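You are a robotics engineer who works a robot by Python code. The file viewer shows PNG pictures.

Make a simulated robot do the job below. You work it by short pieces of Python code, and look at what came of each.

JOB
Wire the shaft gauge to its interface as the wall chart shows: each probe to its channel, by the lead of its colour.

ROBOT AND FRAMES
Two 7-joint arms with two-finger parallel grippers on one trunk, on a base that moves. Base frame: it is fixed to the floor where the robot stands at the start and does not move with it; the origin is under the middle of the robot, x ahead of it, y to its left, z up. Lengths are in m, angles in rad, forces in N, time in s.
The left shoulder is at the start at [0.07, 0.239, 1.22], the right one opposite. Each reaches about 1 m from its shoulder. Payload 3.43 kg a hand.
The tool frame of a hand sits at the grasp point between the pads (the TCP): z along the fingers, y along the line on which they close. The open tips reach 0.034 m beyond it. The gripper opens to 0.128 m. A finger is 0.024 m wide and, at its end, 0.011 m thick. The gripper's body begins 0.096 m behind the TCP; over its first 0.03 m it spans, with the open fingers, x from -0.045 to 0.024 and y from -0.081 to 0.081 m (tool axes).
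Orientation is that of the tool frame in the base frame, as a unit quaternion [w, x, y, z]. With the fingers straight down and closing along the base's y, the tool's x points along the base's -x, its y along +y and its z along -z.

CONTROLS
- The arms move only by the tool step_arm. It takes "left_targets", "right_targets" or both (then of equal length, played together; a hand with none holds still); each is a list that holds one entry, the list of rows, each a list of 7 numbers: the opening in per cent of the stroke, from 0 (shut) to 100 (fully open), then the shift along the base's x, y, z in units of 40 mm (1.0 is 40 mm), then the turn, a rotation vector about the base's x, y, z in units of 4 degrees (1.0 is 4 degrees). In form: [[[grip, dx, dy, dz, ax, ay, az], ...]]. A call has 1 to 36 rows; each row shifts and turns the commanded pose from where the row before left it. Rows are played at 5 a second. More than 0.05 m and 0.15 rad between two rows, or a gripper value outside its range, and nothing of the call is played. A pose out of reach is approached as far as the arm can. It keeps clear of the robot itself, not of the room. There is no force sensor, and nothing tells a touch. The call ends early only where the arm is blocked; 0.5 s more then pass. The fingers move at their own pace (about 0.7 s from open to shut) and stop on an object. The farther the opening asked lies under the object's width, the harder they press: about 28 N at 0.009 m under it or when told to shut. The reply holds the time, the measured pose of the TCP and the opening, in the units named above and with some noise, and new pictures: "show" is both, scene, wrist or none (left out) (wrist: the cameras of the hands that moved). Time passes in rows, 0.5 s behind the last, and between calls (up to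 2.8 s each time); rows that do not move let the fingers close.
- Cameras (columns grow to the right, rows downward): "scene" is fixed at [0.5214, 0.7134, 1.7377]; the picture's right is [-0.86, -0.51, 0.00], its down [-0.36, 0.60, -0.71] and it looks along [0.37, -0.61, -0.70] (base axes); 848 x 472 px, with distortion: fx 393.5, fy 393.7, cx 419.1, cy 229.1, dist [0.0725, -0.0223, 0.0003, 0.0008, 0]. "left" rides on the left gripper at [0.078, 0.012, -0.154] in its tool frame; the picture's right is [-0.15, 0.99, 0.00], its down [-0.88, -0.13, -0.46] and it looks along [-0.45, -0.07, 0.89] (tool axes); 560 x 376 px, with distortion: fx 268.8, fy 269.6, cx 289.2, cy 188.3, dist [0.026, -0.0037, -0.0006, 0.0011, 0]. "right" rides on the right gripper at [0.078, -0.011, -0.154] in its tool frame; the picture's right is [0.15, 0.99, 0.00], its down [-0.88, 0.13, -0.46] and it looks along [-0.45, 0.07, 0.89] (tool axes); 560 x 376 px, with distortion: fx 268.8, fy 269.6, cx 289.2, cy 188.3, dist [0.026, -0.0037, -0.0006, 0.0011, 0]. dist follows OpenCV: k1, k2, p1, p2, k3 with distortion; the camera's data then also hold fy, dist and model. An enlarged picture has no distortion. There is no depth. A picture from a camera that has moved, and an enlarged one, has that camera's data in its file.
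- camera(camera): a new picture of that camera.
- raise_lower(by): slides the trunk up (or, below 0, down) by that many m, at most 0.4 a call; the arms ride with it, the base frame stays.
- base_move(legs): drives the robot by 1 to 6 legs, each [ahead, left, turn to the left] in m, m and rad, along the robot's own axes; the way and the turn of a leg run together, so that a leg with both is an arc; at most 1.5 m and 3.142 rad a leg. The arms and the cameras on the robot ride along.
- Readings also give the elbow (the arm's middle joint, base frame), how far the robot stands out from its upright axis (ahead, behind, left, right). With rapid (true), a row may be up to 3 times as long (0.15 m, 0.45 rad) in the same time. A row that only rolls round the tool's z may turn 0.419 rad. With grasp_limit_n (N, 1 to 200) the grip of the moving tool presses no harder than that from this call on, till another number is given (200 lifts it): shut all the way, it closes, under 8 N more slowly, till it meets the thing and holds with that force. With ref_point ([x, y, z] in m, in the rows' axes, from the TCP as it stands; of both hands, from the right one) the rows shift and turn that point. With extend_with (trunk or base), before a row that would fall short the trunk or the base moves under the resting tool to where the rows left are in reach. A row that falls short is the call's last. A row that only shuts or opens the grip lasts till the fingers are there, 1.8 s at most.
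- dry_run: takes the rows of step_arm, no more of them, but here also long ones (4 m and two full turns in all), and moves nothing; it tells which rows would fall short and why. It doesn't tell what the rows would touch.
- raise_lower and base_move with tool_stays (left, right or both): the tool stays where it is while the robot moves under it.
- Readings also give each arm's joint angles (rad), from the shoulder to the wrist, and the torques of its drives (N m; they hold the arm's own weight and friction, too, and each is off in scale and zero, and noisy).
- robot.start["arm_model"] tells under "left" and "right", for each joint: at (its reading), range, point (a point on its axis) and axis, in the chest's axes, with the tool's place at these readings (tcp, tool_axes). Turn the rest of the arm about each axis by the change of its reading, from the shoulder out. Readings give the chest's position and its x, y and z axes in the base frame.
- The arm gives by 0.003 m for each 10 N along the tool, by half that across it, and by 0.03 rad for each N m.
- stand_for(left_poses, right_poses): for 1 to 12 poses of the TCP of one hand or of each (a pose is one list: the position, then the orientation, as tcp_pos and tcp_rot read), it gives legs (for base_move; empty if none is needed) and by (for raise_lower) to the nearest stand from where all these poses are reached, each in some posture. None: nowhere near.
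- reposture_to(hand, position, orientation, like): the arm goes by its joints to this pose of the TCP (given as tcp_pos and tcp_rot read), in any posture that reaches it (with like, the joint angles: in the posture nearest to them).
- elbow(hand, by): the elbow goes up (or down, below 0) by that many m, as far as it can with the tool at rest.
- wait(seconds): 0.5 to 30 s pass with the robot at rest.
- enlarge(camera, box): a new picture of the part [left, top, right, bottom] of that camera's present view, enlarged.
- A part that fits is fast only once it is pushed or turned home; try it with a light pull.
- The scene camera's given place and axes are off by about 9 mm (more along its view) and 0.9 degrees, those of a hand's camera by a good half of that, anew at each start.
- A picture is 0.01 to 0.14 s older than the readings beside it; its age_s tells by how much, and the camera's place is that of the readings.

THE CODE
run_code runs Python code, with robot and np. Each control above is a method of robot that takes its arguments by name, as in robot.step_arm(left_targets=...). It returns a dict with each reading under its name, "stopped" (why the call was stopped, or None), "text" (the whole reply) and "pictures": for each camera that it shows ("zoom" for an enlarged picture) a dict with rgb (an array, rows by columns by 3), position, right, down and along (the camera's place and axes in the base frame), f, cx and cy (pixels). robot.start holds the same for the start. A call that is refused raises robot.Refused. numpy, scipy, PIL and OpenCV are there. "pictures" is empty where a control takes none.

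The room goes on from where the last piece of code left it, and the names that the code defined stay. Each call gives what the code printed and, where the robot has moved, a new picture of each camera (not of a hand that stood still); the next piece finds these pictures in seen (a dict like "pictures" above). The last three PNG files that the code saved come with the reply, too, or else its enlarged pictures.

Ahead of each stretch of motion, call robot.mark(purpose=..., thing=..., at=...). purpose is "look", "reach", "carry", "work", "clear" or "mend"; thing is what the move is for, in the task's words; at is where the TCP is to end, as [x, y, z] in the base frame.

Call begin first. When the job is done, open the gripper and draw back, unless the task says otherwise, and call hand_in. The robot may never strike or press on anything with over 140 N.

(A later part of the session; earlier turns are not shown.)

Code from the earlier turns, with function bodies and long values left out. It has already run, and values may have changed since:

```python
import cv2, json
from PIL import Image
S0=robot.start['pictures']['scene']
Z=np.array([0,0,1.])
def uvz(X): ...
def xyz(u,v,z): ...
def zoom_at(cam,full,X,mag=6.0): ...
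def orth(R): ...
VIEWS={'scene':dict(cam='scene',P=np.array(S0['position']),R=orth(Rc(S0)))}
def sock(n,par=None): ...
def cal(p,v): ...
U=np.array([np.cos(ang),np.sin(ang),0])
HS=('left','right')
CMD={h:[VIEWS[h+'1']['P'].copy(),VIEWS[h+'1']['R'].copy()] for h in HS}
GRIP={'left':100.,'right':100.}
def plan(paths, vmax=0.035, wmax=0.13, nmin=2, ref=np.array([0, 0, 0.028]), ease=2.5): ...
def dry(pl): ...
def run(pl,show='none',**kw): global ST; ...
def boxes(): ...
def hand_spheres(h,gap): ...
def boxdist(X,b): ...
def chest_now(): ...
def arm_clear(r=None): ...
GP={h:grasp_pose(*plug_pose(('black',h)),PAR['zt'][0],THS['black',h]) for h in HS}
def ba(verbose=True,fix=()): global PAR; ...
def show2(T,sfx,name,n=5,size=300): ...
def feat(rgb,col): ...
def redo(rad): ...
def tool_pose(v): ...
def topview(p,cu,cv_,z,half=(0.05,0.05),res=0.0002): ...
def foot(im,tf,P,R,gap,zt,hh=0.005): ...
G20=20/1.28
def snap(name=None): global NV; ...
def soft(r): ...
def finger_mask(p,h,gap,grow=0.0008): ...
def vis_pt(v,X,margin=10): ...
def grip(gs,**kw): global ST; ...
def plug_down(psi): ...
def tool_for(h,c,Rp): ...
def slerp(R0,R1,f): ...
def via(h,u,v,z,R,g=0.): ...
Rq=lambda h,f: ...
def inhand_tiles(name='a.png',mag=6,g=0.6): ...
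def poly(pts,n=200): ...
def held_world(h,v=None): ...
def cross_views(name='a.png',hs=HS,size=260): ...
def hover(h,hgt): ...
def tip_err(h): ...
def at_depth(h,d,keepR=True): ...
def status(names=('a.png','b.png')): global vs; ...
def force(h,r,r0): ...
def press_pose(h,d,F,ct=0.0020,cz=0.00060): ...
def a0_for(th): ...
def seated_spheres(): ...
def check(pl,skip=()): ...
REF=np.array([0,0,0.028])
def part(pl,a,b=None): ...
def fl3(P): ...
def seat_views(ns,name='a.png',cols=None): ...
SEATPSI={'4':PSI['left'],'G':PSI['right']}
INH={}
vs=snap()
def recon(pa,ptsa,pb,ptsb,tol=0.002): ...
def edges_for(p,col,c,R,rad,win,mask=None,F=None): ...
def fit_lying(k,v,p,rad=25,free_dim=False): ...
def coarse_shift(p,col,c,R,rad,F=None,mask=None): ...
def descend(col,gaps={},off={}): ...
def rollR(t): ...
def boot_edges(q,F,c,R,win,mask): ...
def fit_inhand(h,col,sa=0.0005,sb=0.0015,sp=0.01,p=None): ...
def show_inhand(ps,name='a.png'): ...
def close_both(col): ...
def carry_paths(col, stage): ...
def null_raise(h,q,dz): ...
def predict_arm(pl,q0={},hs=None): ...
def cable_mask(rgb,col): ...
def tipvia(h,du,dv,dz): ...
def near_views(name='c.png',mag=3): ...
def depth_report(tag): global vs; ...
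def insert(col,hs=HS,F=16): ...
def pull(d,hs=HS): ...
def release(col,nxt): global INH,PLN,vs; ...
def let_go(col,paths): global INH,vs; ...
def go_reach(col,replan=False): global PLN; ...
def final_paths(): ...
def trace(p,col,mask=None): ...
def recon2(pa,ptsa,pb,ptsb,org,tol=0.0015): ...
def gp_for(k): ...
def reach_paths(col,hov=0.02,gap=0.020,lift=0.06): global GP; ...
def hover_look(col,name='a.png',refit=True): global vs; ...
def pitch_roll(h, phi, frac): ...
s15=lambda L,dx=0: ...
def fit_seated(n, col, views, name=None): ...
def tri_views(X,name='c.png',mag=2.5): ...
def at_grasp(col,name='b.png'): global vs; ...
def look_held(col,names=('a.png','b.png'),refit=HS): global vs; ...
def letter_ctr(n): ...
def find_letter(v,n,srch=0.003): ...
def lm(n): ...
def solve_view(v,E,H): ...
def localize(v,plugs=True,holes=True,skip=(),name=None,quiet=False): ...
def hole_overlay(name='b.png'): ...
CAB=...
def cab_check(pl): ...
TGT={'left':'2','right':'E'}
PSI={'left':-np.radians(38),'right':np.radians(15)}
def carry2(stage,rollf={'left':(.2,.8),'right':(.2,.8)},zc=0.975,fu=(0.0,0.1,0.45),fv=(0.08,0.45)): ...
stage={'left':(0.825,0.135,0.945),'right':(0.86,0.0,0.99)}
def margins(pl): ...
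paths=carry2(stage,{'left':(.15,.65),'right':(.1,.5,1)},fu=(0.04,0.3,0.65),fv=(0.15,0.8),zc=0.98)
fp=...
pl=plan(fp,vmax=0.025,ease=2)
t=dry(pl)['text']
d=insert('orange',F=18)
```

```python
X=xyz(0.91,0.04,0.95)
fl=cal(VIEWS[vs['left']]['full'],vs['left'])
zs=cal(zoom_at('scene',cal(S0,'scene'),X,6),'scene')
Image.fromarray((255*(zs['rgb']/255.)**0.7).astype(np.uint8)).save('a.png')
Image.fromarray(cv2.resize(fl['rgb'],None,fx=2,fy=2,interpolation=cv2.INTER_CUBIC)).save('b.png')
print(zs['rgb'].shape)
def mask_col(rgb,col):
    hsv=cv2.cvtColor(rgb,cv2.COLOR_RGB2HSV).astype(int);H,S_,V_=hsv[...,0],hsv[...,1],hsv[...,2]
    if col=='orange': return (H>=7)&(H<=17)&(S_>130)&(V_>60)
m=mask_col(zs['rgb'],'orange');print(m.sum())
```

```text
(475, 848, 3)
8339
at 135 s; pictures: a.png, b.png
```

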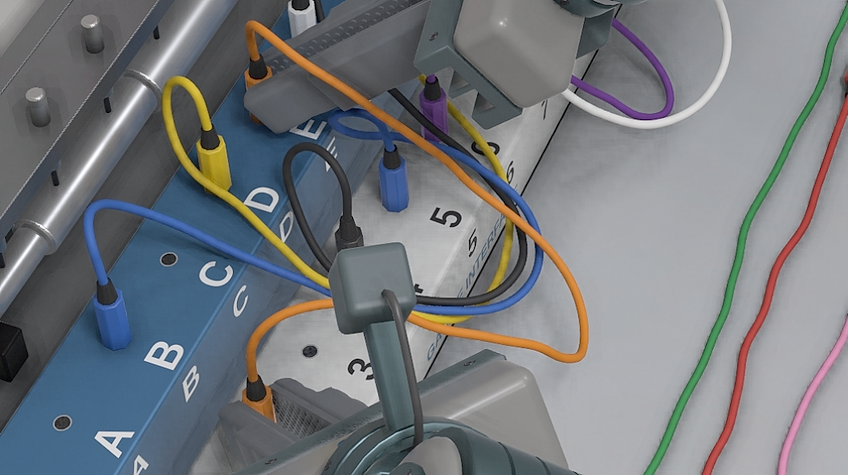

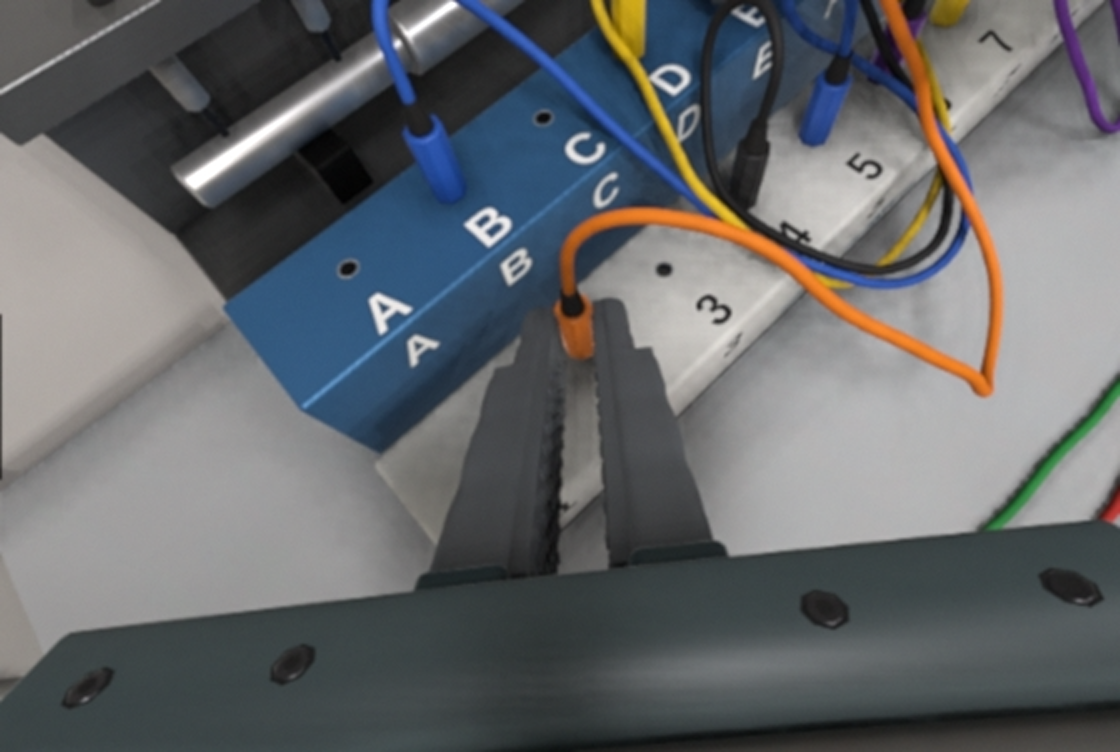

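```python
pl_=np.array([(568,290),(570,245),(600,220),(650,213),(720,228),(780,258),(840,305),(910,350),(965,375),(985,388),(995,340),(997,280),(980,225),(950,170),(928,115),(915,60),(892,0)])/2-.25
ps_=[(253,380),(250,350),(265,322),(300,306),(330,302),(415,318),(450,330),(500,338),(540,347),(565,358),(580,355),(585,325),(575,285),(545,245),(500,207),(450,163),(400,128),(350,92),(300,62),(268,35),(252,23),(250,45)]
recon2(fl,[tuple(p) for p in pl_],zs,ps_,np.zeros(3),tol=0.003)
print(CAB['white'][::8].round(3))
```

```text
(np.float64(283.75), np.float64(144.75)) [[953.0, 122.0, 934.0], [878.0, 170.0, 1075.0], [802.0, 218.0, 1218.0]]
   (np.float64(284.75), np.float64(122.25)) [[953.0, 118.0, 955.0], [880.0, 168.0, 1072.0], [783.0, 234.0, 1229.0]]
   (np.float64(299.75), np.float64(109.75)) [[950.0, 109.0, 959.0], [885.0, 162.0, 1063.0], [763.0, 265.0, 1263.0]]
   (np.float64(324.75), np.float64(106.25)) [[928.0, 112.0, 983.0], [908.0, 134.0, 1020.0], [734.0, 328.0, 1339.0]]
   (np.float64(359.75), np.float64(113.75)) [[458.0, 872.0, 2115.0], [949.0, 47.0, 897.0], [655.0, 540.0, 1626.0]]
   (np.float64(389.75), np.float64(128.75)) [[901.0, 99.0, 978.0], [1254.0, -851.0, -376.0], [1560.0, -1677.0, -1555.0], [6148.0, -14041.0, -19189.0]]
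   (np.float64(419.75), np.float64(152.25)) [[878.0, 147.0, 1046.0], [888.0, 84.0, 954.0], [892.0, 56.0, 914.0], [922.0, -146.0, 625.0]]
   (np.float64(454.75), np.float64(174.75)) [[873.0, 152.0, 1053.0], [872.0, 132.0, 1025.0], [869.0, 88.0, 962.0], [863.0, 3.0, 841.0]]
   (np.float64(482.25), np.float64(187.25)) [[871.0, 154.0, 1056.0], [857.0, 83.0, 958.0], [851.0, 53.0, 917.0], [846.0, 28.0, 882.0]]
   (np.float64(492.25), np.float64(193.75)) [[870.0, 155.0, 1058.0], [854.0, 91.0, 970.0], [846.0, 61.0, 927.0], [841.0, 40.0, 899.0]]
   (np.float64(497.25), np.float64(169.75)) [[874.0, 171.0, 1080.0], [847.0, 13.0, 886.0]]
   (np.float64(498.25), np.float64(139.75)) [[876.0, 191.0, 1102.0], [860.0, -6.0, 891.0]]
   (np.float64(489.75), np.float64(112.25)) [[873.0, 232.0, 1140.0], [874.0, 180.0, 1089.0], [878.0, -14.0, 901.0]]
   (np.float64(474.75), np.float64(84.75)) [[864.0, 257.0, 1158.0], [874.0, 177.0, 1086.0], [898.0, -18.0, 911.0]]
   (np.float64(463.75), np.float64(57.25)) [[874.0, 175.0, 1084.0], [916.0, -18.0, 926.0]]
   (np.float64(457.25), np.float64(29.75)) [[873.0, 175.0, 1084.0], [926.0, -10.0, 946.0]]
   (np.float64(445.75), np.float64(-0.25)) [[873.0, 175.0, 1083.0], [938.0, -3.0, 964.0]]
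[[ 1.009 -0.07   1.001]
 [ 0.971 -0.069  1.007]
 [ 0.933 -0.058  0.998]
 [ 0.898 -0.049  0.981]
 [ 0.866 -0.051  0.957]
 [ 0.835 -0.073  0.946]
 [ 0.824 -0.109  0.952]
 [ 0.844 -0.142  0.963]
 [ 0.876 -0.162  0.974]
 [ 0.913 -0.176  0.98 ]]
at 135 s; pictures: none, as the robot has not moved
```

```python
from scipy.interpolate import CubicSpline
def curve(pts,n=80):
    pts=np.array(pts,float);s=np.r_[0,np.cumsum(np.linalg.norm(np.diff(pts,axis=0),axis=1))];return CubicSpline(s,pts)(np.linspace(0,s[-1],n))
CAB['orange']=curve([(.953,.120,.945),(.950,.109,.959),(.925,.088,.952),(.892,.06,.92),(.853,.045,.90),(.847,.013,.886),(.878,-.014,.901),(.916,-.018,.926),(.938,-.003,.964),(.98,.0,.995),(1.01,-.012,1.0)])
paths,t=release('orange','red');cab_check(PLN);print(margins(PLN))
print({h:[uvz(p[0]+p[1]@REF).round(3).tolist() for p in paths[h]] for h in HS})
```

```text
{'l white': (np.float64(7.2), 'row', 0, 'pt', 1), 'l blue': (np.float64(17.0), 'row', 0, 'pt', 3), 'r blue': (np.float64(8.0), 'row', 0, 'pt', 25), 'hands': (39, 'row', 22)}
 seated plugs {'rF': (17, 0, 31), 'r5': (22, 4, 1)}
left pred q [ 1.94  0.27 -2.56  1.74 -1.51  1.34 -0.29] elbow [0.65  0.318 1.341] min margin 0.01 cab 0.475
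right pred q [ 1.72  0.2  -2.16  1.61 -1.58  1.69 -0.21] elbow [ 0.68  -0.314  1.261] min margin 0.27 cab 0.127
every row is in reach
 cables {'l orange': (-1, 'row', 0, 'pt', 90, [0.95, 0.12, 0.94]), 'r white': (-1, 'row', 0, 'pt', 41, [0.94, -0.06, 1.0]), 'r orange': (1, 'row', 0, 'pt', 13, [0.95, 0.0, 0.98])}
{'left': (np.float64(0.01), 'joint', 2, 'row', 24), 'right': (np.float64(0.27), 'joint', 5, 'row', 20)}
{'left': [[0.928, 0.141, 0.947], [0.828, 0.23, 0.97], [0.774, 0.303, 0.924], [0.774, 0.303, 0.884]], 'right': [[0.985, -0.023, 0.982], [0.852, -0.127, 0.987], [0.78, -0.212, 0.925], [0.78, -0.212, 0.885]]}
at 135 s; pictures: scene
```

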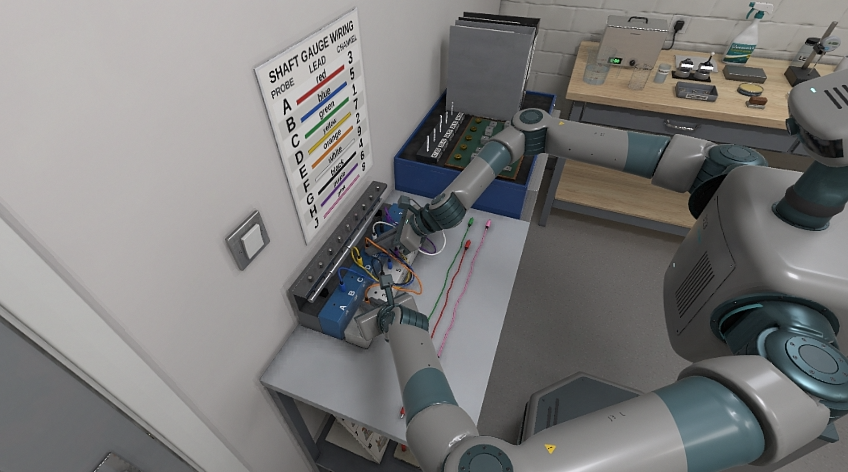

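```python
def reach2(col,mids,hov=0.02,gap=0.020,lift=0.06,back={}):
    global GP
    GP={};paths={}
    for h in HS:
        GP[h]=gp_for((col,h));g=gap/0.00128
        P0,R0=CMD[h];P1=P0-R0[:,2]*0.03+Z*back.get(h,0.012);Pg,Rg=GP[h];paths[h]=[(P1,R0,g)]
        for (u,v,z,f) in mids[h]:
            Rm=slerp(R0,Rg,f);paths[h].append((xyz(u,v,z)-Rm@REF,Rm,g))
        paths[h]+=[(Pg+Z*lift,Rg,g),(Pg+Z*hov,Rg,g)]
    return paths
def cab_rows(pl,h,nm):
    out=[]
    for i,(P,R) in enumerate(zip(pl[h]['P'],pl[h]['R'])):
        T=hand_spheres(h,max(pl[h]['rows'][max(i-1,0),0]*.00128,.012))
        if h in INH and pl[h]['rows'][0,0]<1: T=np.vstack([T]+[np.r_[INH[h][0]+INH[h][1][:,0]*a,r_] for a,r_ in((.022,.002),(.008,.006),(-.008,.006))])
        X=uvz(P+T[:,:3]@R.T);d=np.linalg.norm(X[:,None]-CAB[nm][None],axis=2)-T[:,3:]-.002;j,k=np.unravel_index(d.argmin(),d.shape);out.append('%d(%d)'%(d.min()*1000,j))
    print(h,nm,' '.join(out))
def plan_open(paths,**kw):
    GS=dict(GRIP);GRIP.update({h:G20 for h in HS});p=plan(paths,**kw);GRIP.update(GS);return p
paths=reach2('red',{'left':[(0.885,0.18,0.968,.2),(0.815,0.25,0.965,.65)],'right':[(0.925,-0.02,1.025,.12),(0.81,-0.13,1.005,.65)]})
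PLN=plan_open(paths);check(PLN,tuple(TGT.values()));print(margins(PLN),len(PLN['left']['rows']));dry(PLN)
for h,nm in(('right','white'),('right','orange'),('left','orange')): cab_rows(PLN,h,nm)
print(uvz(PLN['right']['P']+PLN['right']['R']@REF).round(3))
```

```text
{'l white': (np.float64(7.2), 'row', 0, 'pt', 1), 'l blue': (np.float64(17.0), 'row', 0, 'pt', 3), 'r blue': (np.float64(8.0), 'row', 0, 'pt', 25), 'hands': (39, 'row', 24)}
 seated plugs {'rF': (17, 0, 31)}
{'left': (np.float64(-0.01), 'joint', 2, 'row', 25), 'right': (np.float64(0.23), 'joint', 5, 'row', 22)} 25
every row is in reach
right white 0(41) 2(41) 1(37) 10(33) 15(29) 19(25) 23(25) 25(25) 28(25) 34(24) 40(26) 46(26) 55(2) 52(0) 48(0) 44(2) 39(26) 35(27) 35(27) 43(31) 47(35) 44(39) 40(39) 27(43) 18(72) 12(72)
right orange 0(13) 4(13) 2(11) 0(3) 12(1) 33(1) 47(1) 56(2) 66(2) 76(2) 88(2) 100(2) 114(2) 125(3) 135(3) 145(3) 155(2) 164(27) 173(27) 176(85) 164(74) 152(85) 135(85) 116(85) 102(85) 97(85)
left orange 17(30) 16(30) 13(26) 30(27) 48(27) 67(2) 81(2) 92(2) 102(3) 111(3) 120(3) 128(3) 136(3) 144(3) 153(3) 162(3) 171(3) 181(11) 174(85) 164(85) 155(85) 145(85) 134(85) 122(85) 109(85) 105(85)
[[ 1.008 -0.018  0.951]
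 [ 1.005 -0.019  0.956]
 [ 0.995 -0.022  0.971]
 [ 0.977 -0.023  0.99 ]
 [ 0.958 -0.022  1.007]
 [ 0.94  -0.021  1.02 ]
 [ 0.924 -0.02   1.025]
 [ 0.909 -0.022  1.025]
 [ 0.895 -0.029  1.024]
 [ 0.881 -0.038  1.023]
 [ 0.868 -0.049  1.021]
 [ 0.856 -0.062  1.019]
 [ 0.844 -0.076  1.017]
 [ 0.834 -0.091  1.014]
 [ 0.824 -0.106  1.011]
 [ 0.816 -0.12   1.008]
 [ 0.809 -0.132  1.004]
 [ 0.802 -0.146  0.999]
 [ 0.796 -0.162  0.99 ]
 [ 0.79  -0.179  0.979]
 [ 0.785 -0.194  0.965]
 [ 0.782 -0.205  0.95 ]
 [ 0.78  -0.211  0.932]
 [ 0.78  -0.212  0.91 ]
 [ 0.78  -0.212  0.891]
 [ 0.78  -0.212  0.885]]
at 135 s; pictures: scene
```

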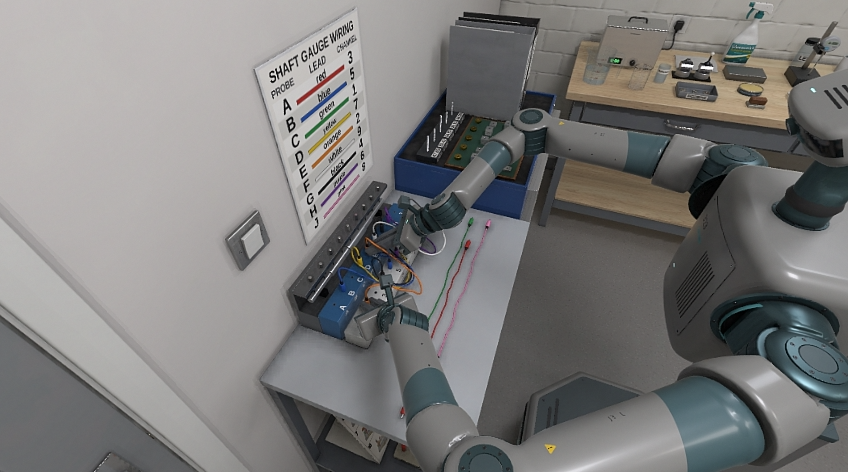

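```python
let_go('orange',paths)
for n in ('2','E'): 
    try: fit_seated(n,'orange',[vs['left'],vs['right'],'scene'])
    except Exception as e: print(n,e)
```

```text
{'left': 0.0206, 'right': 0.0204} None
left rows 4 err mm [-1.9 -0.1 -0.8] mrad [ 4.1  1.2 -2.2] gap 0.0206 elbow [0.553 0.514 1.271] q [1.785, 0.829, -2.086, 1.862, -2.03, 0.466, 0.62]
right rows 4 err mm [-1.8  0.4 -0.3] mrad [-5.8  1.3 -4.1] gap 0.0204 elbow [ 0.665 -0.384  1.233] q [1.611, 0.375, -1.723, 1.752, -2.4, 1.182, 1.36]
2 orange gap under body -0.42 +- 0.11 mm off [ 0.14 -0.07] tilt deg [0.5 0.5] res 0.1 [('left54', 88), ('right54', 84), ('scene', 24)]
E orange gap under body -0.10 +- 0.17 mm off [-0.08  0.07] tilt deg [-0.  -0.7] res 0.05 [('right54', 78), ('scene', 30)]
at 138 s; pictures: scene, right, left, a.png, b.png
```

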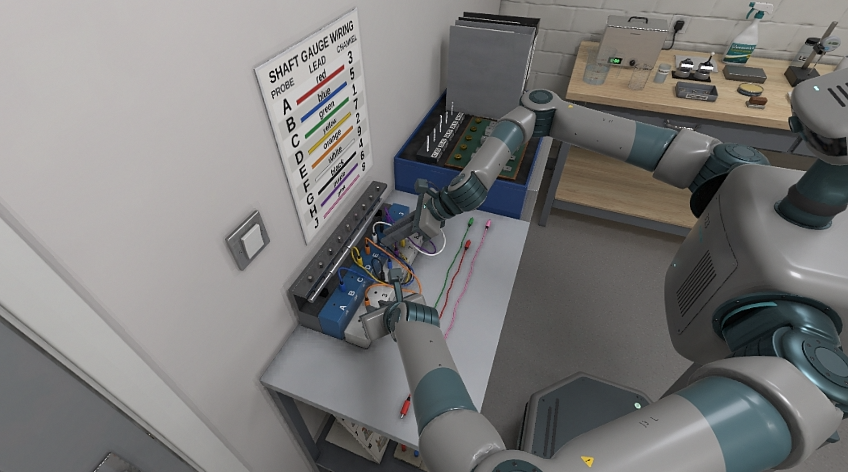

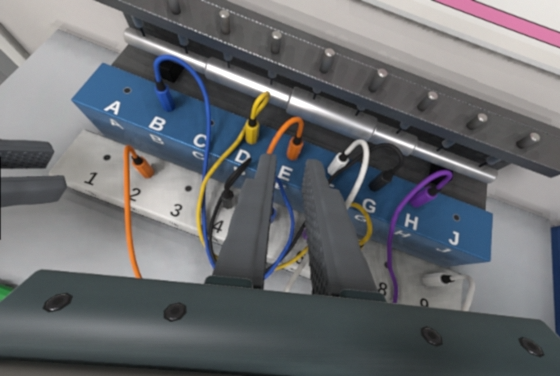

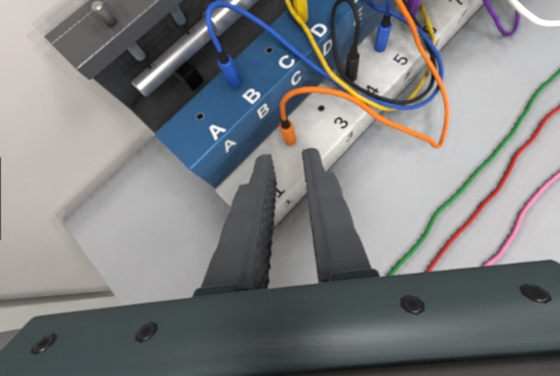

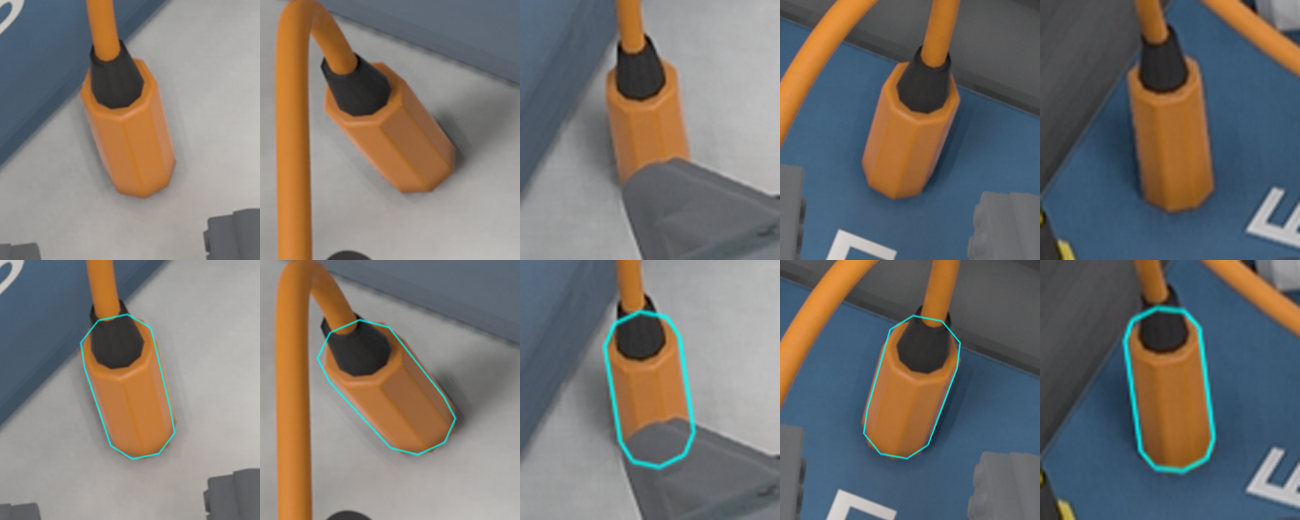

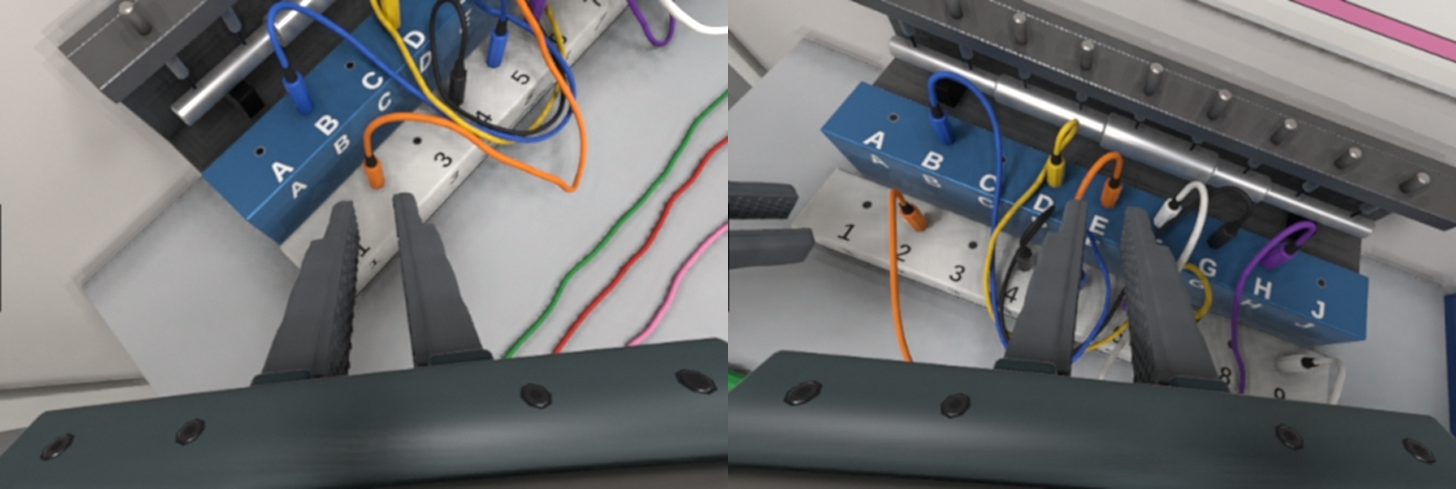

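```python
fl,fr=[cal(VIEWS[vs[h]]['full'],vs[h]) for h in HS]
print('orange');recon2(fl,[(287,98),(300,91),(320,90),(345,94),(365,105),(385,120),(410,133)],fr,[(137,160),(131,150),(127,148),(128,180),(128,215),(132,250),(138,277)],sock('3'),tol=.002)
print('blue');recon2(fl,[(215,7),(235,5),(260,17),(275,29),(290,42),(305,56),(320,70),(345,88),(370,100)],fr,[(161,85),(157,62),(172,57),(195,73),(207,105),(208,150),(205,200),(208,240),(214,265)],sock('C'),tol=.002)
print('yellow');recon2(fl,[(287,2),(300,25),(315,45),(330,75),(350,95),(370,105)],fr,[(262,100),(250,122),(225,155),(207,175),(201,205),(201,240),(207,260)],sock('3'),tol=.002)
VS_OR=dict(vs)
go_reach('red');hover_look('red')
```

```text
orange
   (287, 98) [[-2.0, 39.0, 62.0], [-4.0, 41.0, 65.0]]
   (300, 91) [[-6.0, 29.0, 63.0], [-12.0, 34.0, 72.0]]
   (320, 90) [[-23.0, 25.0, 73.0]]
   (345, 94) [[-38.0, 15.0, 70.0]]
   (365, 105) [[-53.0, 10.0, 64.0]]
   (385, 120) [[-68.0, 4.0, 52.0]]
   (410, 133) [[-87.0, -6.0, 39.0]]
blue
   (215, 7) [[1.0, 34.0, 66.0], [18.0, 26.0, 53.0]]
   (235, 5) [[-17.0, 29.0, 73.0], [13.0, 12.0, 47.0]]
   (260, 17) [[1.0, -0.0, 34.0]]
   (275, 29) [[-9.0, -5.0, 24.0]]
   (290, 42) [[-21.0, -10.0, 14.0]]
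   (305, 56) [[-35.0, -13.0, 3.0]]
   (320, 70) [[-49.0, -17.0, -9.0]]
   (345, 88) [[-74.0, -25.0, -23.0]]
   (370, 100) [[-97.0, -35.0, -34.0]]
yellow
   (287, 2) [[77.0, -41.0, 50.0]]
   (300, 25) [[57.0, -36.0, 40.0]]
   (315, 45) [[31.0, -28.0, 37.0]]
   (330, 75) [[6.0, -20.0, 25.0]]
   (350, 95) [[-16.0, -24.0, 9.0]]
   (370, 105) [[-36.0, -31.0, 1.0]]
left rows 21 err mm [-0.3 -0.2 -0.5] mrad [ 4.4  2.1 -0.1] gap 0.0206 elbow [0.643 0.378 1.282] q [1.777, 0.435, -2.255, 1.754, -1.698, 1.625, -0.284]
right rows 21 err mm [-1.3  1.7 -2.4] mrad [ 0.8 -5.9 -4.7] gap 0.0204 elbow [ 0.675 -0.324  1.252] q [1.688, 0.216, -2.11, 1.621, -1.618, 1.738, -0.187]
left forearm to cabinet 0.473; right forearm to cabinet 0.191; 
left55 [0. 0. 0. 0. 0. 0.] sd [1.04 1.04 1.04 1.56 1.56 1.56] {}
  true-cmd [-0.2 -0.5  0.3] [ 4.4  2.2 -0.9]
('red', 'left') moved mm [-0.64  0.33] deg 0.5 rms 0.27 n 108 ddim [-0.    0.01]
right55 [ 0.9  0.5  0.5 -0.2 -0.2  0.5] sd [0.34 0.94 0.45 1.53 1.55 1.52] {'green': 0.4}
  true-cmd [ 0.   0.9 -0.7] [ 0.1 -7.  -3. ]
('red', 'right') moved mm [ 0.12 -0.19] deg -0.5 rms 0.25 n 106 ddim [-0.    0.01]
at 143 s; pictures: scene, right, left, a.png
```

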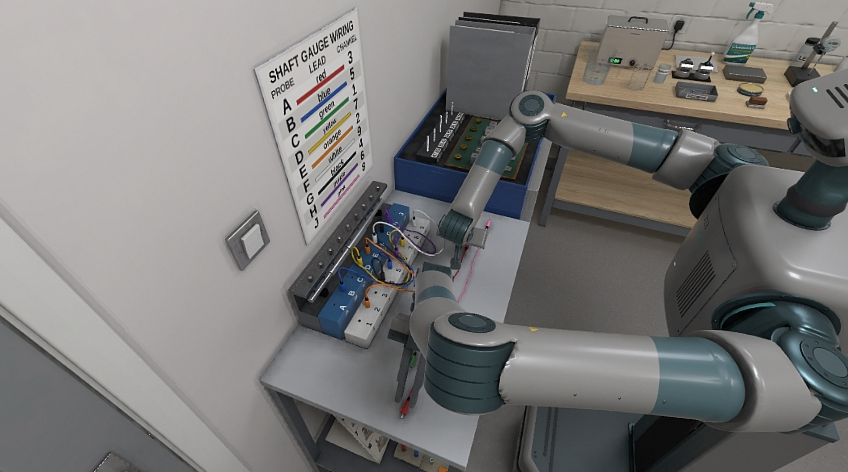

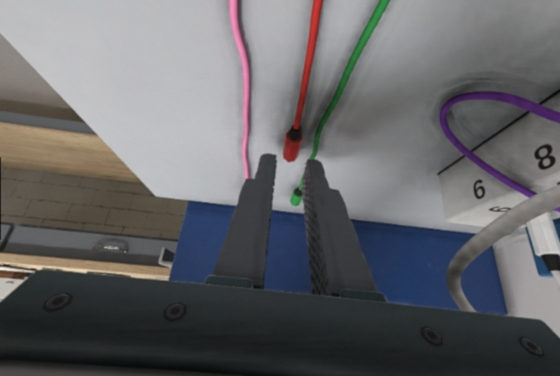

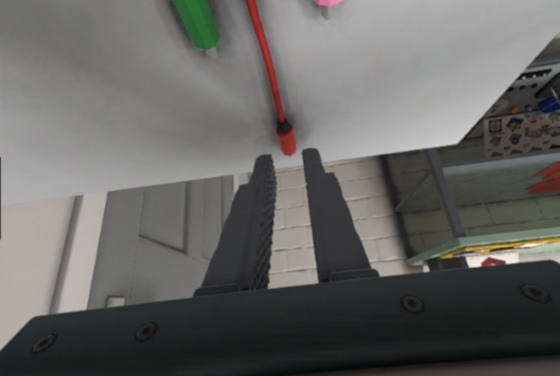

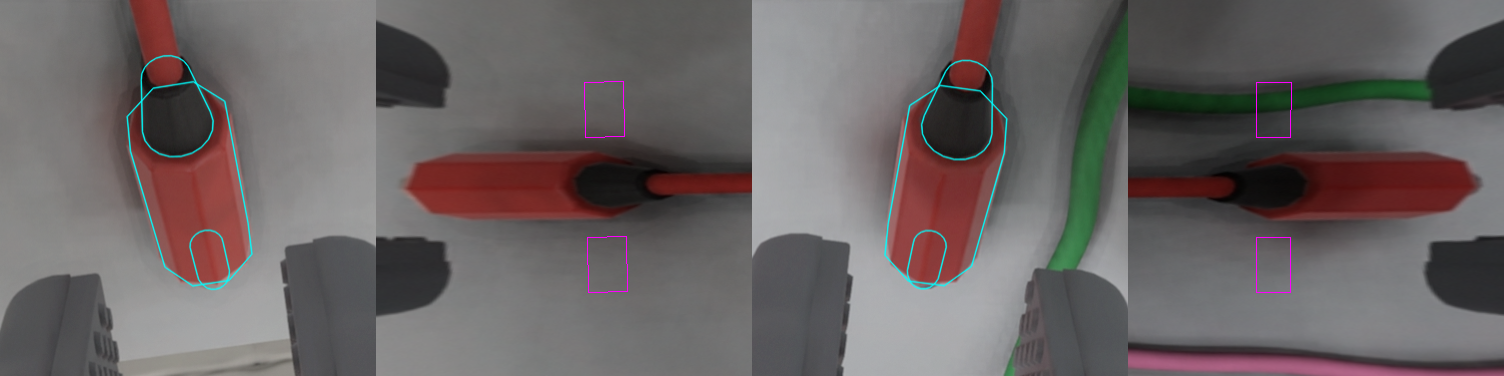

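```python
for h in HS: CMD[h]=list(tool_pose(vs[h]))
P,R=GP['left'];Pr,Rr=GP['right'];gl=GRIP['left'];gr=0.015/.00128
side=Rr[:,1]*np.sign(Rr[:,1]@U)
paths={'left':[(P+Z*0.011,R,gl),(P+Z*0.0045,R,gl),(P+Z*0.002,R,gl),(P,R,gl)],
       'right':[(Pr+Z*0.011,Rr,gr),(Pr+Z*0.0045-side*0.0008,Rr,gr),(Pr+Z*0.002-side*0.0028,Rr,gr),(Pr-side*0.0032,Rr,gr)]}
pl=plan(paths,vmax=0.005,ease=1.5);check(pl);print(pl['right']['rows'].round(2))
run(pl);at_grasp('red')
```

```text
{'l table': (np.float64(2.0), 'row', 6, 'pt', 2), 'r table': (np.float64(2.4), 'row', 6, 'pt', 2), 'hands': (37, 'row', 0)}
 seated plugs {}
[[15.    0.   -0.01 -0.03 -0.    0.03 -0.02]
 [13.11  0.01 -0.01 -0.1  -0.    0.06 -0.04]
 [11.72  0.   -0.   -0.11 -0.    0.02 -0.01]
 [11.72 -0.01 -0.   -0.11  0.    0.    0.  ]
 [11.72 -0.06 -0.01 -0.09  0.    0.    0.  ]
 [11.72 -0.01 -0.   -0.04  0.    0.    0.  ]]
left rows 6 err mm [-0.   0.1  0.6] mrad [-4.2 -1.5 -1.5] gap 0.0206 elbow [0.644 0.379 1.268] q [1.744, 0.435, -2.26, 1.738, -1.719, 1.604, -0.271]
right rows 6 err mm [1.1 0.4 1.4] mrad [-3.6  3.7  6. ] gap 0.0148 elbow [ 0.679 -0.323  1.238] q [1.658, 0.209, -2.122, 1.604, -1.632, 1.726, -0.188]
left56 [-1.  -0.  -0.2  0.   0.   0.1] sd [0.16 0.86 0.49 1.56 1.56 1.55] {'red': 0.25}
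  true-cmd [-0.8  0.8  0.9] corner [-8.4  0.7 -3.9] in hand [ 3.  -0.7 36.4] [-0.7689  0.0019  0.6393]
right56 [ 1.9  0.5 -0.4  0.  -0.2  0.1] sd [0.24 0.85 0.47 1.55 1.56 1.55] {'red': 0.24}
  true-cmd [ 2.5 -0.2  1.3] corner [-8.7 -0.8 -2.9] in hand [ 3.4  0.7 37.4] [-0.7633 -0.006   0.646 ]
at 145 s; pictures: scene, right, left, 1811_zoom.png, 1812_zoom.png
```

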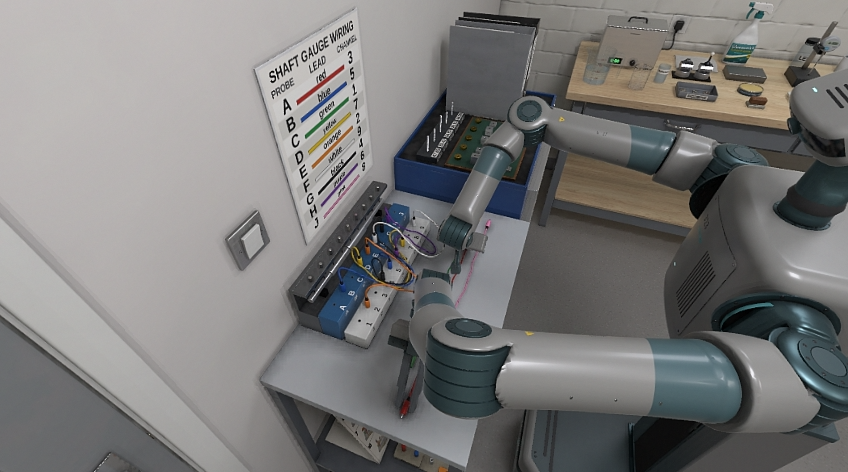

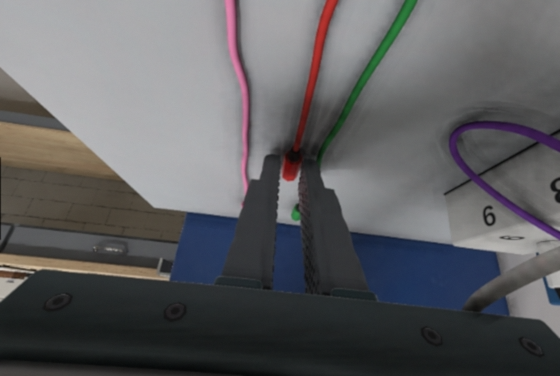

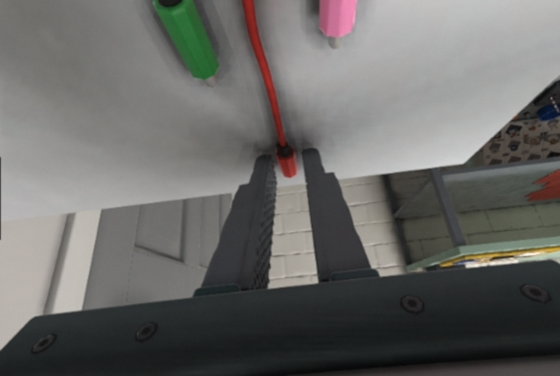

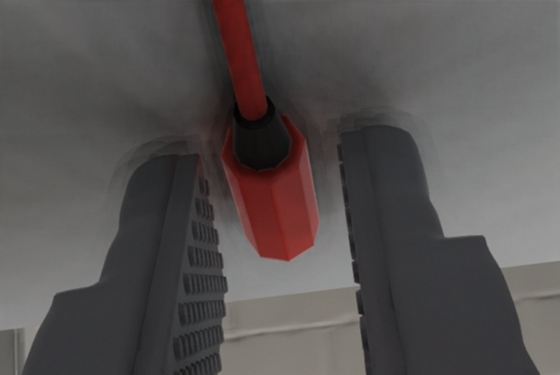

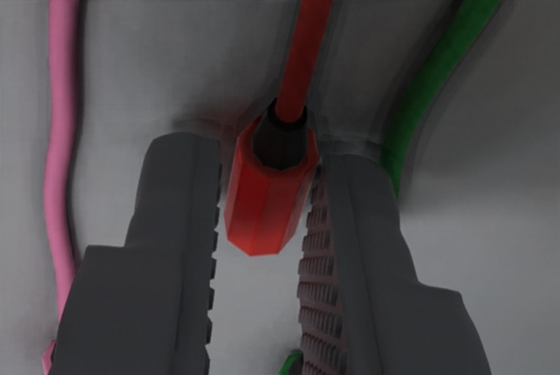

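```python
close_both('red')
```

```text
{'left': 0.0115, 'right': 0.0115} None
left in-hand d(a,s,k) mm [ 0.29 -0.17 -0.07] pitch/yaw mrad [  9. -14.] roll 18 boot -0.05 res 0.079 57 c [ 2.9 -0.2 36.6]
right in-hand d(a,s,k) mm [ 0.26 -0.12 -0.04] pitch/yaw mrad [ 4. -1.] roll 34 boot -0.13 res 0.047 66 c [ 3.3 -0.1 37.6]
at 146 s; pictures: scene, left, a.png
```

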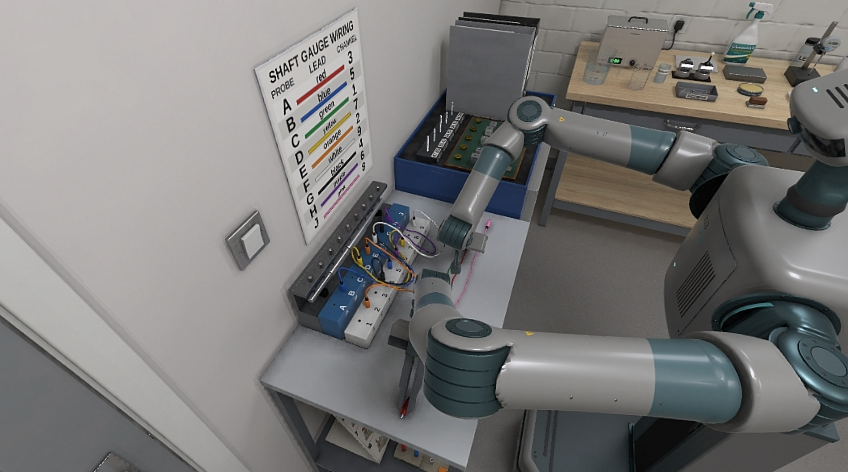

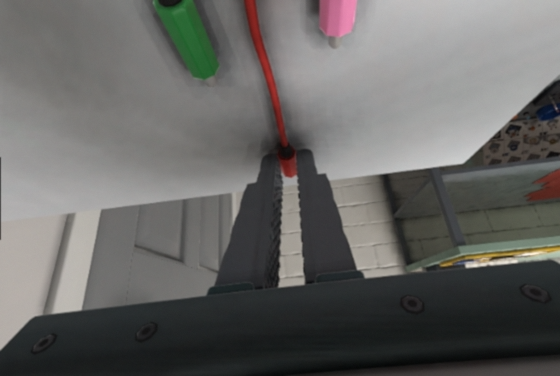

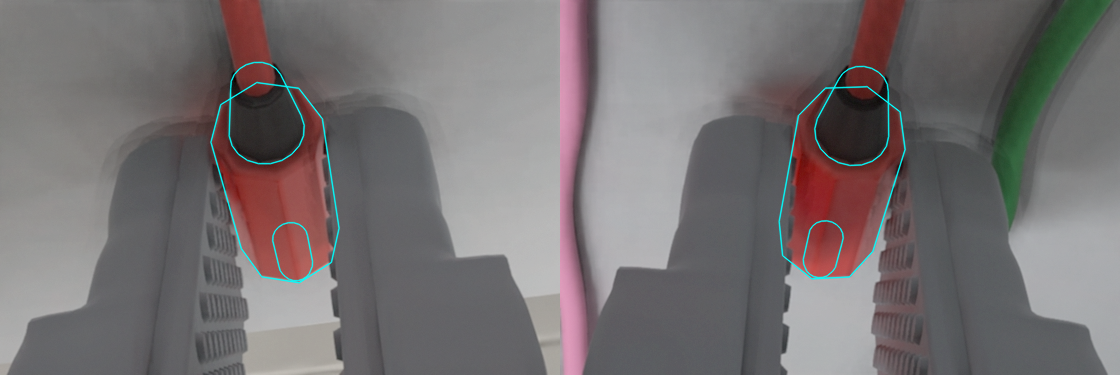

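```python
s3=uvz(sock('3'));sC=uvz(sock('C'))
CAB['orange']=curve(np.vstack([s3+np.array([(0,46,40),(-2,40,58),(-9,31,66),(-23,25,70),(-38,15,68),(-53,10,62),(-68,4,52),(-87,-6,36),(-103,-25,12)])/1000,[(.847,.013,.886),(.878,-.014,.901),(.916,-.018,.926),(.938,-.003,.964),(.98,.0,.995),(1.01,-.012,1.0)]]))
CAB['blueB']=curve(sC+np.array([(0,46,40),(10,30,56),(12,12,47),(1,0,34),(-9,-5,24),(-21,-10,14),(-35,-13,3),(-49,-17,-9),(-74,-25,-23),(-97,-35,-34)])/1000)
CAB['yellowD']=curve(s3+np.array([(77,-41,50),(57,-36,40),(31,-28,37),(6,-20,25),(-16,-24,9),(-36,-31,1)])/1000)
TGT={'left':'A','right':'3'}
for h in HS: CMD[h]=list(tool_pose(vs[h]))
def one(h,P,R): return {h:dict(P=[P],R=[R],rows=np.zeros((1,7)))}
for ps in (10,18,25,32,40):
    PSI['right']=np.radians(ps);P,R,_=hover('right',-.010);print('psi',ps);o=one('right',P,R);cab_check(o)
    for pl_ in (-35,-45):
        PSI['left']=np.radians(pl_);o2=dict(o);o2.update(one('left',*hover('left',-.010)[:2]));check(o2)
```

```text
psi 10
 cables {'r orange': (0, 'row', 0, 'pt', 15, [0.9, 0.09, 0.96]), 'r blueB': (4, 'row', 0, 'pt', 27, [0.96, 0.06, 0.92]), 'r yellowD': (2, 'row', 0, 'pt', 27, [0.95, 0.06, 0.92])}
{'l blue': (np.float64(4.8), 'row', 0, 'pt', 1), 'r white': (np.float64(5.3), 'row', 0, 'pt', 1), 'hands': (48, 'row', 0)}
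 seated plugs {'r4': (22, 0, 31)}
{'l blue': (np.float64(4.8), 'row', 0, 'pt', 1), 'r white': (np.float64(5.3), 'row', 0, 'pt', 1), 'hands': (70, 'row', 0)}
 seated plugs {'r4': (22, 0, 31)}
psi 18
 cables {'r white': (25, 'row', 0, 'pt', 60, [0.88, -0.05, 0.97]), 'r orange': (-1, 'row', 0, 'pt', 15, [0.9, 0.09, 0.96]), 'r blueB': (4, 'row', 0, 'pt', 27, [0.96, 0.06, 0.92]), 'r yellowD': (2, 'row', 0, 'pt', 29, [0.94, 0.05, 0.91])}
{'l blue': (np.float64(4.8), 'row', 0, 'pt', 1), 'r white': (np.float64(5.3), 'row', 0, 'pt', 1), 'hands': (65, 'row', 0)}
 seated plugs {'r4': (21, 0, 31)}
{'l blue': (np.float64(4.8), 'row', 0, 'pt', 1), 'r white': (np.float64(5.3), 'row', 0, 'pt', 1), 'hands': (87, 'row', 0)}
 seated plugs {'r4': (21, 0, 31)}
psi 25
 cables {'r white': (13, 'row', 0, 'pt', 60, [0.89, -0.05, 0.97]), 'r orange': (5, 'row', 0, 'pt', 15, [0.9, 0.09, 0.96]), 'r blueB': (2, 'row', 0, 'pt', 29, [0.94, 0.05, 0.91]), 'r yellowD': (0, 'row', 0, 'pt', 29, [0.94, 0.05, 0.91])}
{'l blue': (np.float64(4.8), 'row', 0, 'pt', 1), 'r white': (np.float64(5.3), 'row', 0, 'pt', 1), 'hands': (79, 'row', 0)}
 seated plugs {'r4': (18, 0, 35)}
{'l blue': (np.float64(4.8), 'row', 0, 'pt', 1), 'r white': (np.float64(5.3), 'row', 0, 'pt', 1), 'hands': (92, 'row', 0)}
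 seated plugs {'r4': (18, 0, 35)}
psi 32
 cables {'r white': (2, 'row', 0, 'pt', 60, [0.89, -0.05, 0.98]), 'r orange': (11, 'row', 0, 'pt', 15, [0.9, 0.09, 0.96]), 'r blueB': (0, 'row', 0, 'pt', 29, [0.94, 0.05, 0.91]), 'r yellowD': (-1, 'row', 0, 'pt', 29, [0.94, 0.05, 0.91])}
{'l blue': (np.float64(4.8), 'row', 0, 'pt', 1), 'r white': (np.float64(5.3), 'row', 0, 'pt', 1), 'hands': (91, 'row', 0)}
 seated plugs {'r4': (15, 0, 35)}
{'l blue': (np.float64(4.8), 'row', 0, 'pt', 1), 'r white': (np.float64(5.3), 'row', 0, 'pt', 1), 'hands': (93, 'row', 0)}
 seated plugs {'r4': (15, 0, 35)}
psi 40
 cables {'r white': (-6, 'row', 0, 'pt', 60, [0.91, -0.05, 0.99]), 'r orange': (19, 'row', 0, 'pt', 15, [0.9, 0.09, 0.96]), 'r blueB': (-1, 'row', 0, 'pt', 29, [0.94, 0.05, 0.91]), 'r yellowD': (-1, 'row', 0, 'pt', 28, [0.94, 0.05, 0.91])}
{'l blue': (np.float64(4.8), 'row', 0, 'pt', 1), 'r white': (np.float64(5.3), 'row', 0, 'pt', 1), 'hands': (93, 'row', 0)}
 seated plugs {'r4': (11, 0, 33)}
{'l blue': (np.float64(4.8), 'row', 0, 'pt', 1), 'r white': (np.float64(5.3), 'row', 0, 'pt', 1), 'hands': (95, 'row', 0)}
 seated plugs {'r4': (11, 0, 33)}
at 146 s; pictures: none, as the robot has not moved
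```

```python
PSI={'left':np.radians(-35),'right':np.radians(25)}
stage={'left':(0.865,0.195,0.985),'right':(0.83,0.03,0.975)}
paths=carry2(stage,{'left':(.15,.65),'right':(.15,.65)},fu=(0.0,0.05,0.4),fv=(0.15,0.7),zc=0.975)
pl=plan(paths,vmax=0.03);check(pl);cab_check(pl);print(margins(pl),len(pl['left']['rows']));predict_arm(pl);t=dry(pl)['text']
cab_rows(pl,'right','white')
for h in HS: print(uvz(pl[h]['P']+pl[h]['R']@INH[h][0])[::2].round(3))
```

```text
{'l table': (np.float64(2.8), 'row', 0, 'pt', 27), 'r table': (np.float64(3.8), 'row', 0, 'pt', 27), 'hands': (41, 'row', 0)}
 seated plugs {}
 cables {'r white': (-6, 'row', 0, 'pt', 72, [0.83, -0.12, 0.96])}
{'left': (np.float64(0.25), 'joint', 3, 'row', 14), 'right': (np.float64(0.25), 'joint', 3, 'row', 14)} 20
left pred q [ 1.65  1.05 -1.86  2.05 -2.15  0.59  0.7 ] elbow [0.487 0.575 1.23 ] min margin 0.25 cab 0.474
right pred q [ 1.48  0.4  -1.67  2.11 -2.57  1.31  1.45] elbow [ 0.66  -0.395  1.18 ] min margin 0.25 cab 0.117
every row is in reach
right white -6(72) 1(72) 23(72) 41(43) 46(39) 52(39) 51(35) 47(31) 42(27) 37(27) 33(27) 32(27) 31(88) 31(88) 35(87) 41(87) 50(87) 58(25) 63(25) 69(25) 71(25)
[[0.773 0.307 0.857]
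 [0.773 0.301 0.878]
 [0.774 0.286 0.908]
 [0.775 0.272 0.927]
 [0.776 0.258 0.94 ]
 [0.778 0.245 0.951]
 [0.781 0.23  0.959]
 [0.79  0.217 0.965]
 [0.803 0.205 0.972]
 [0.838 0.197 0.981]
 [0.865 0.195 0.985]]
[[ 0.779 -0.216  0.857]
 [ 0.779 -0.21   0.878]
 [ 0.779 -0.193  0.908]
 [ 0.78  -0.175  0.926]
 [ 0.781 -0.156  0.94 ]
 [ 0.782 -0.133  0.951]
 [ 0.784 -0.104  0.96 ]
 [ 0.789 -0.07   0.969]
 [ 0.796 -0.033  0.974]
 [ 0.815  0.01   0.975]
 [ 0.83   0.03   0.975]]
at 146 s; pictures: scene
```

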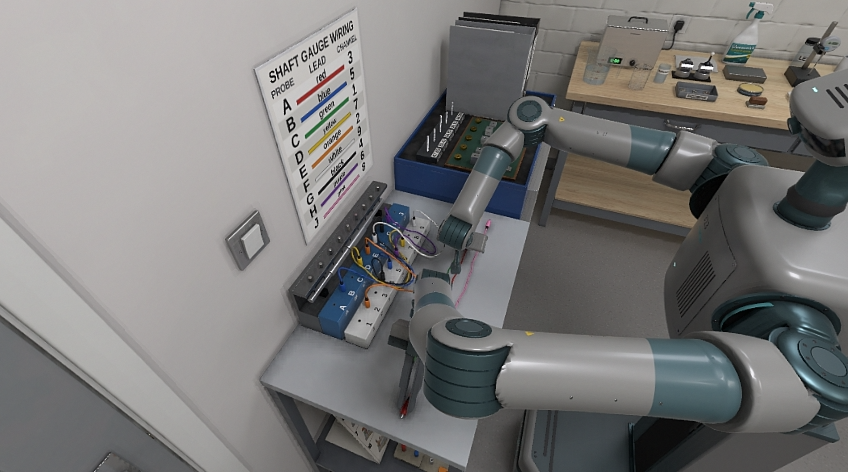

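```python
def both_full(name='b.png'): Image.fromarray(np.hstack([cv2.resize(VIEWS[vs[h]]['full']['rgb'],None,fx=1.3,fy=1.3,interpolation=cv2.INTER_CUBIC) for h in HS])).save(name)
robot.mark(purpose='carry',thing='red lead',at=fl3(hover('left',.006)[0]))
run(pl);arm_clear();look_held('red');both_full()
zs=cal(zoom_at('scene',cal(S0,'scene'),xyz(.89,0.0,.93),3.5),'scene');Image.fromarray((255*(zs['rgb']/255.)**0.7).astype(np.uint8)).save('c.png')
```

```text
left rows 20 err mm [1.8 0.2 0.6] mrad [-2.2  3.   1.6] gap 0.0115 elbow [0.486 0.574 1.227] q [1.63, 1.052, -1.82, 2.061, -2.152, 0.614, 0.703]
right rows 20 err mm [-3.  -0.8 -1.3] mrad [ 1.4 -4.  -5.3] gap 0.0115 elbow [ 0.66  -0.396  1.175] q [1.463, 0.401, -1.66, 2.133, -2.59, 1.342, 1.45]
left forearm to cabinet 0.669; right forearm to cabinet 0.112; 
left in-hand d(a,s,k) mm [ 0.05 -0.06 -0.12] pitch/yaw mrad [-0. -0.] roll 18 boot -0.22 res 0.081 58 c [ 2.9 -0.2 36.7]
   left true-cmd [0.7 0.  1. ] tip [-151.9    27.44   31.48] tilt [-4. -3.] holes ['A', 'C', '1', '3', 'lA', 'lB', 'lC', 'lD', 'l2', 'l3', 'l5', 'l7']
right in-hand d(a,s,k) mm [ 0.06  0.05 -0.11] pitch/yaw mrad [-0.  6.] roll 34 boot -0.24 res 0.073 62 c [ 3.3 -0.1 37.8]
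   right true-cmd [-2.6 -0.  -0.6] tip [-124.28  -46.1    54.77] tilt [ 4. -4.] holes ['1', '8', 'lA', 'lB', 'lC', 'lD', 'lE', 'lG', 'lH', 'l2', 'l5', 'l7', 'l8', 'l9']
at 150 s; pictures: scene, right, left, a.png, b.png, c.png
```

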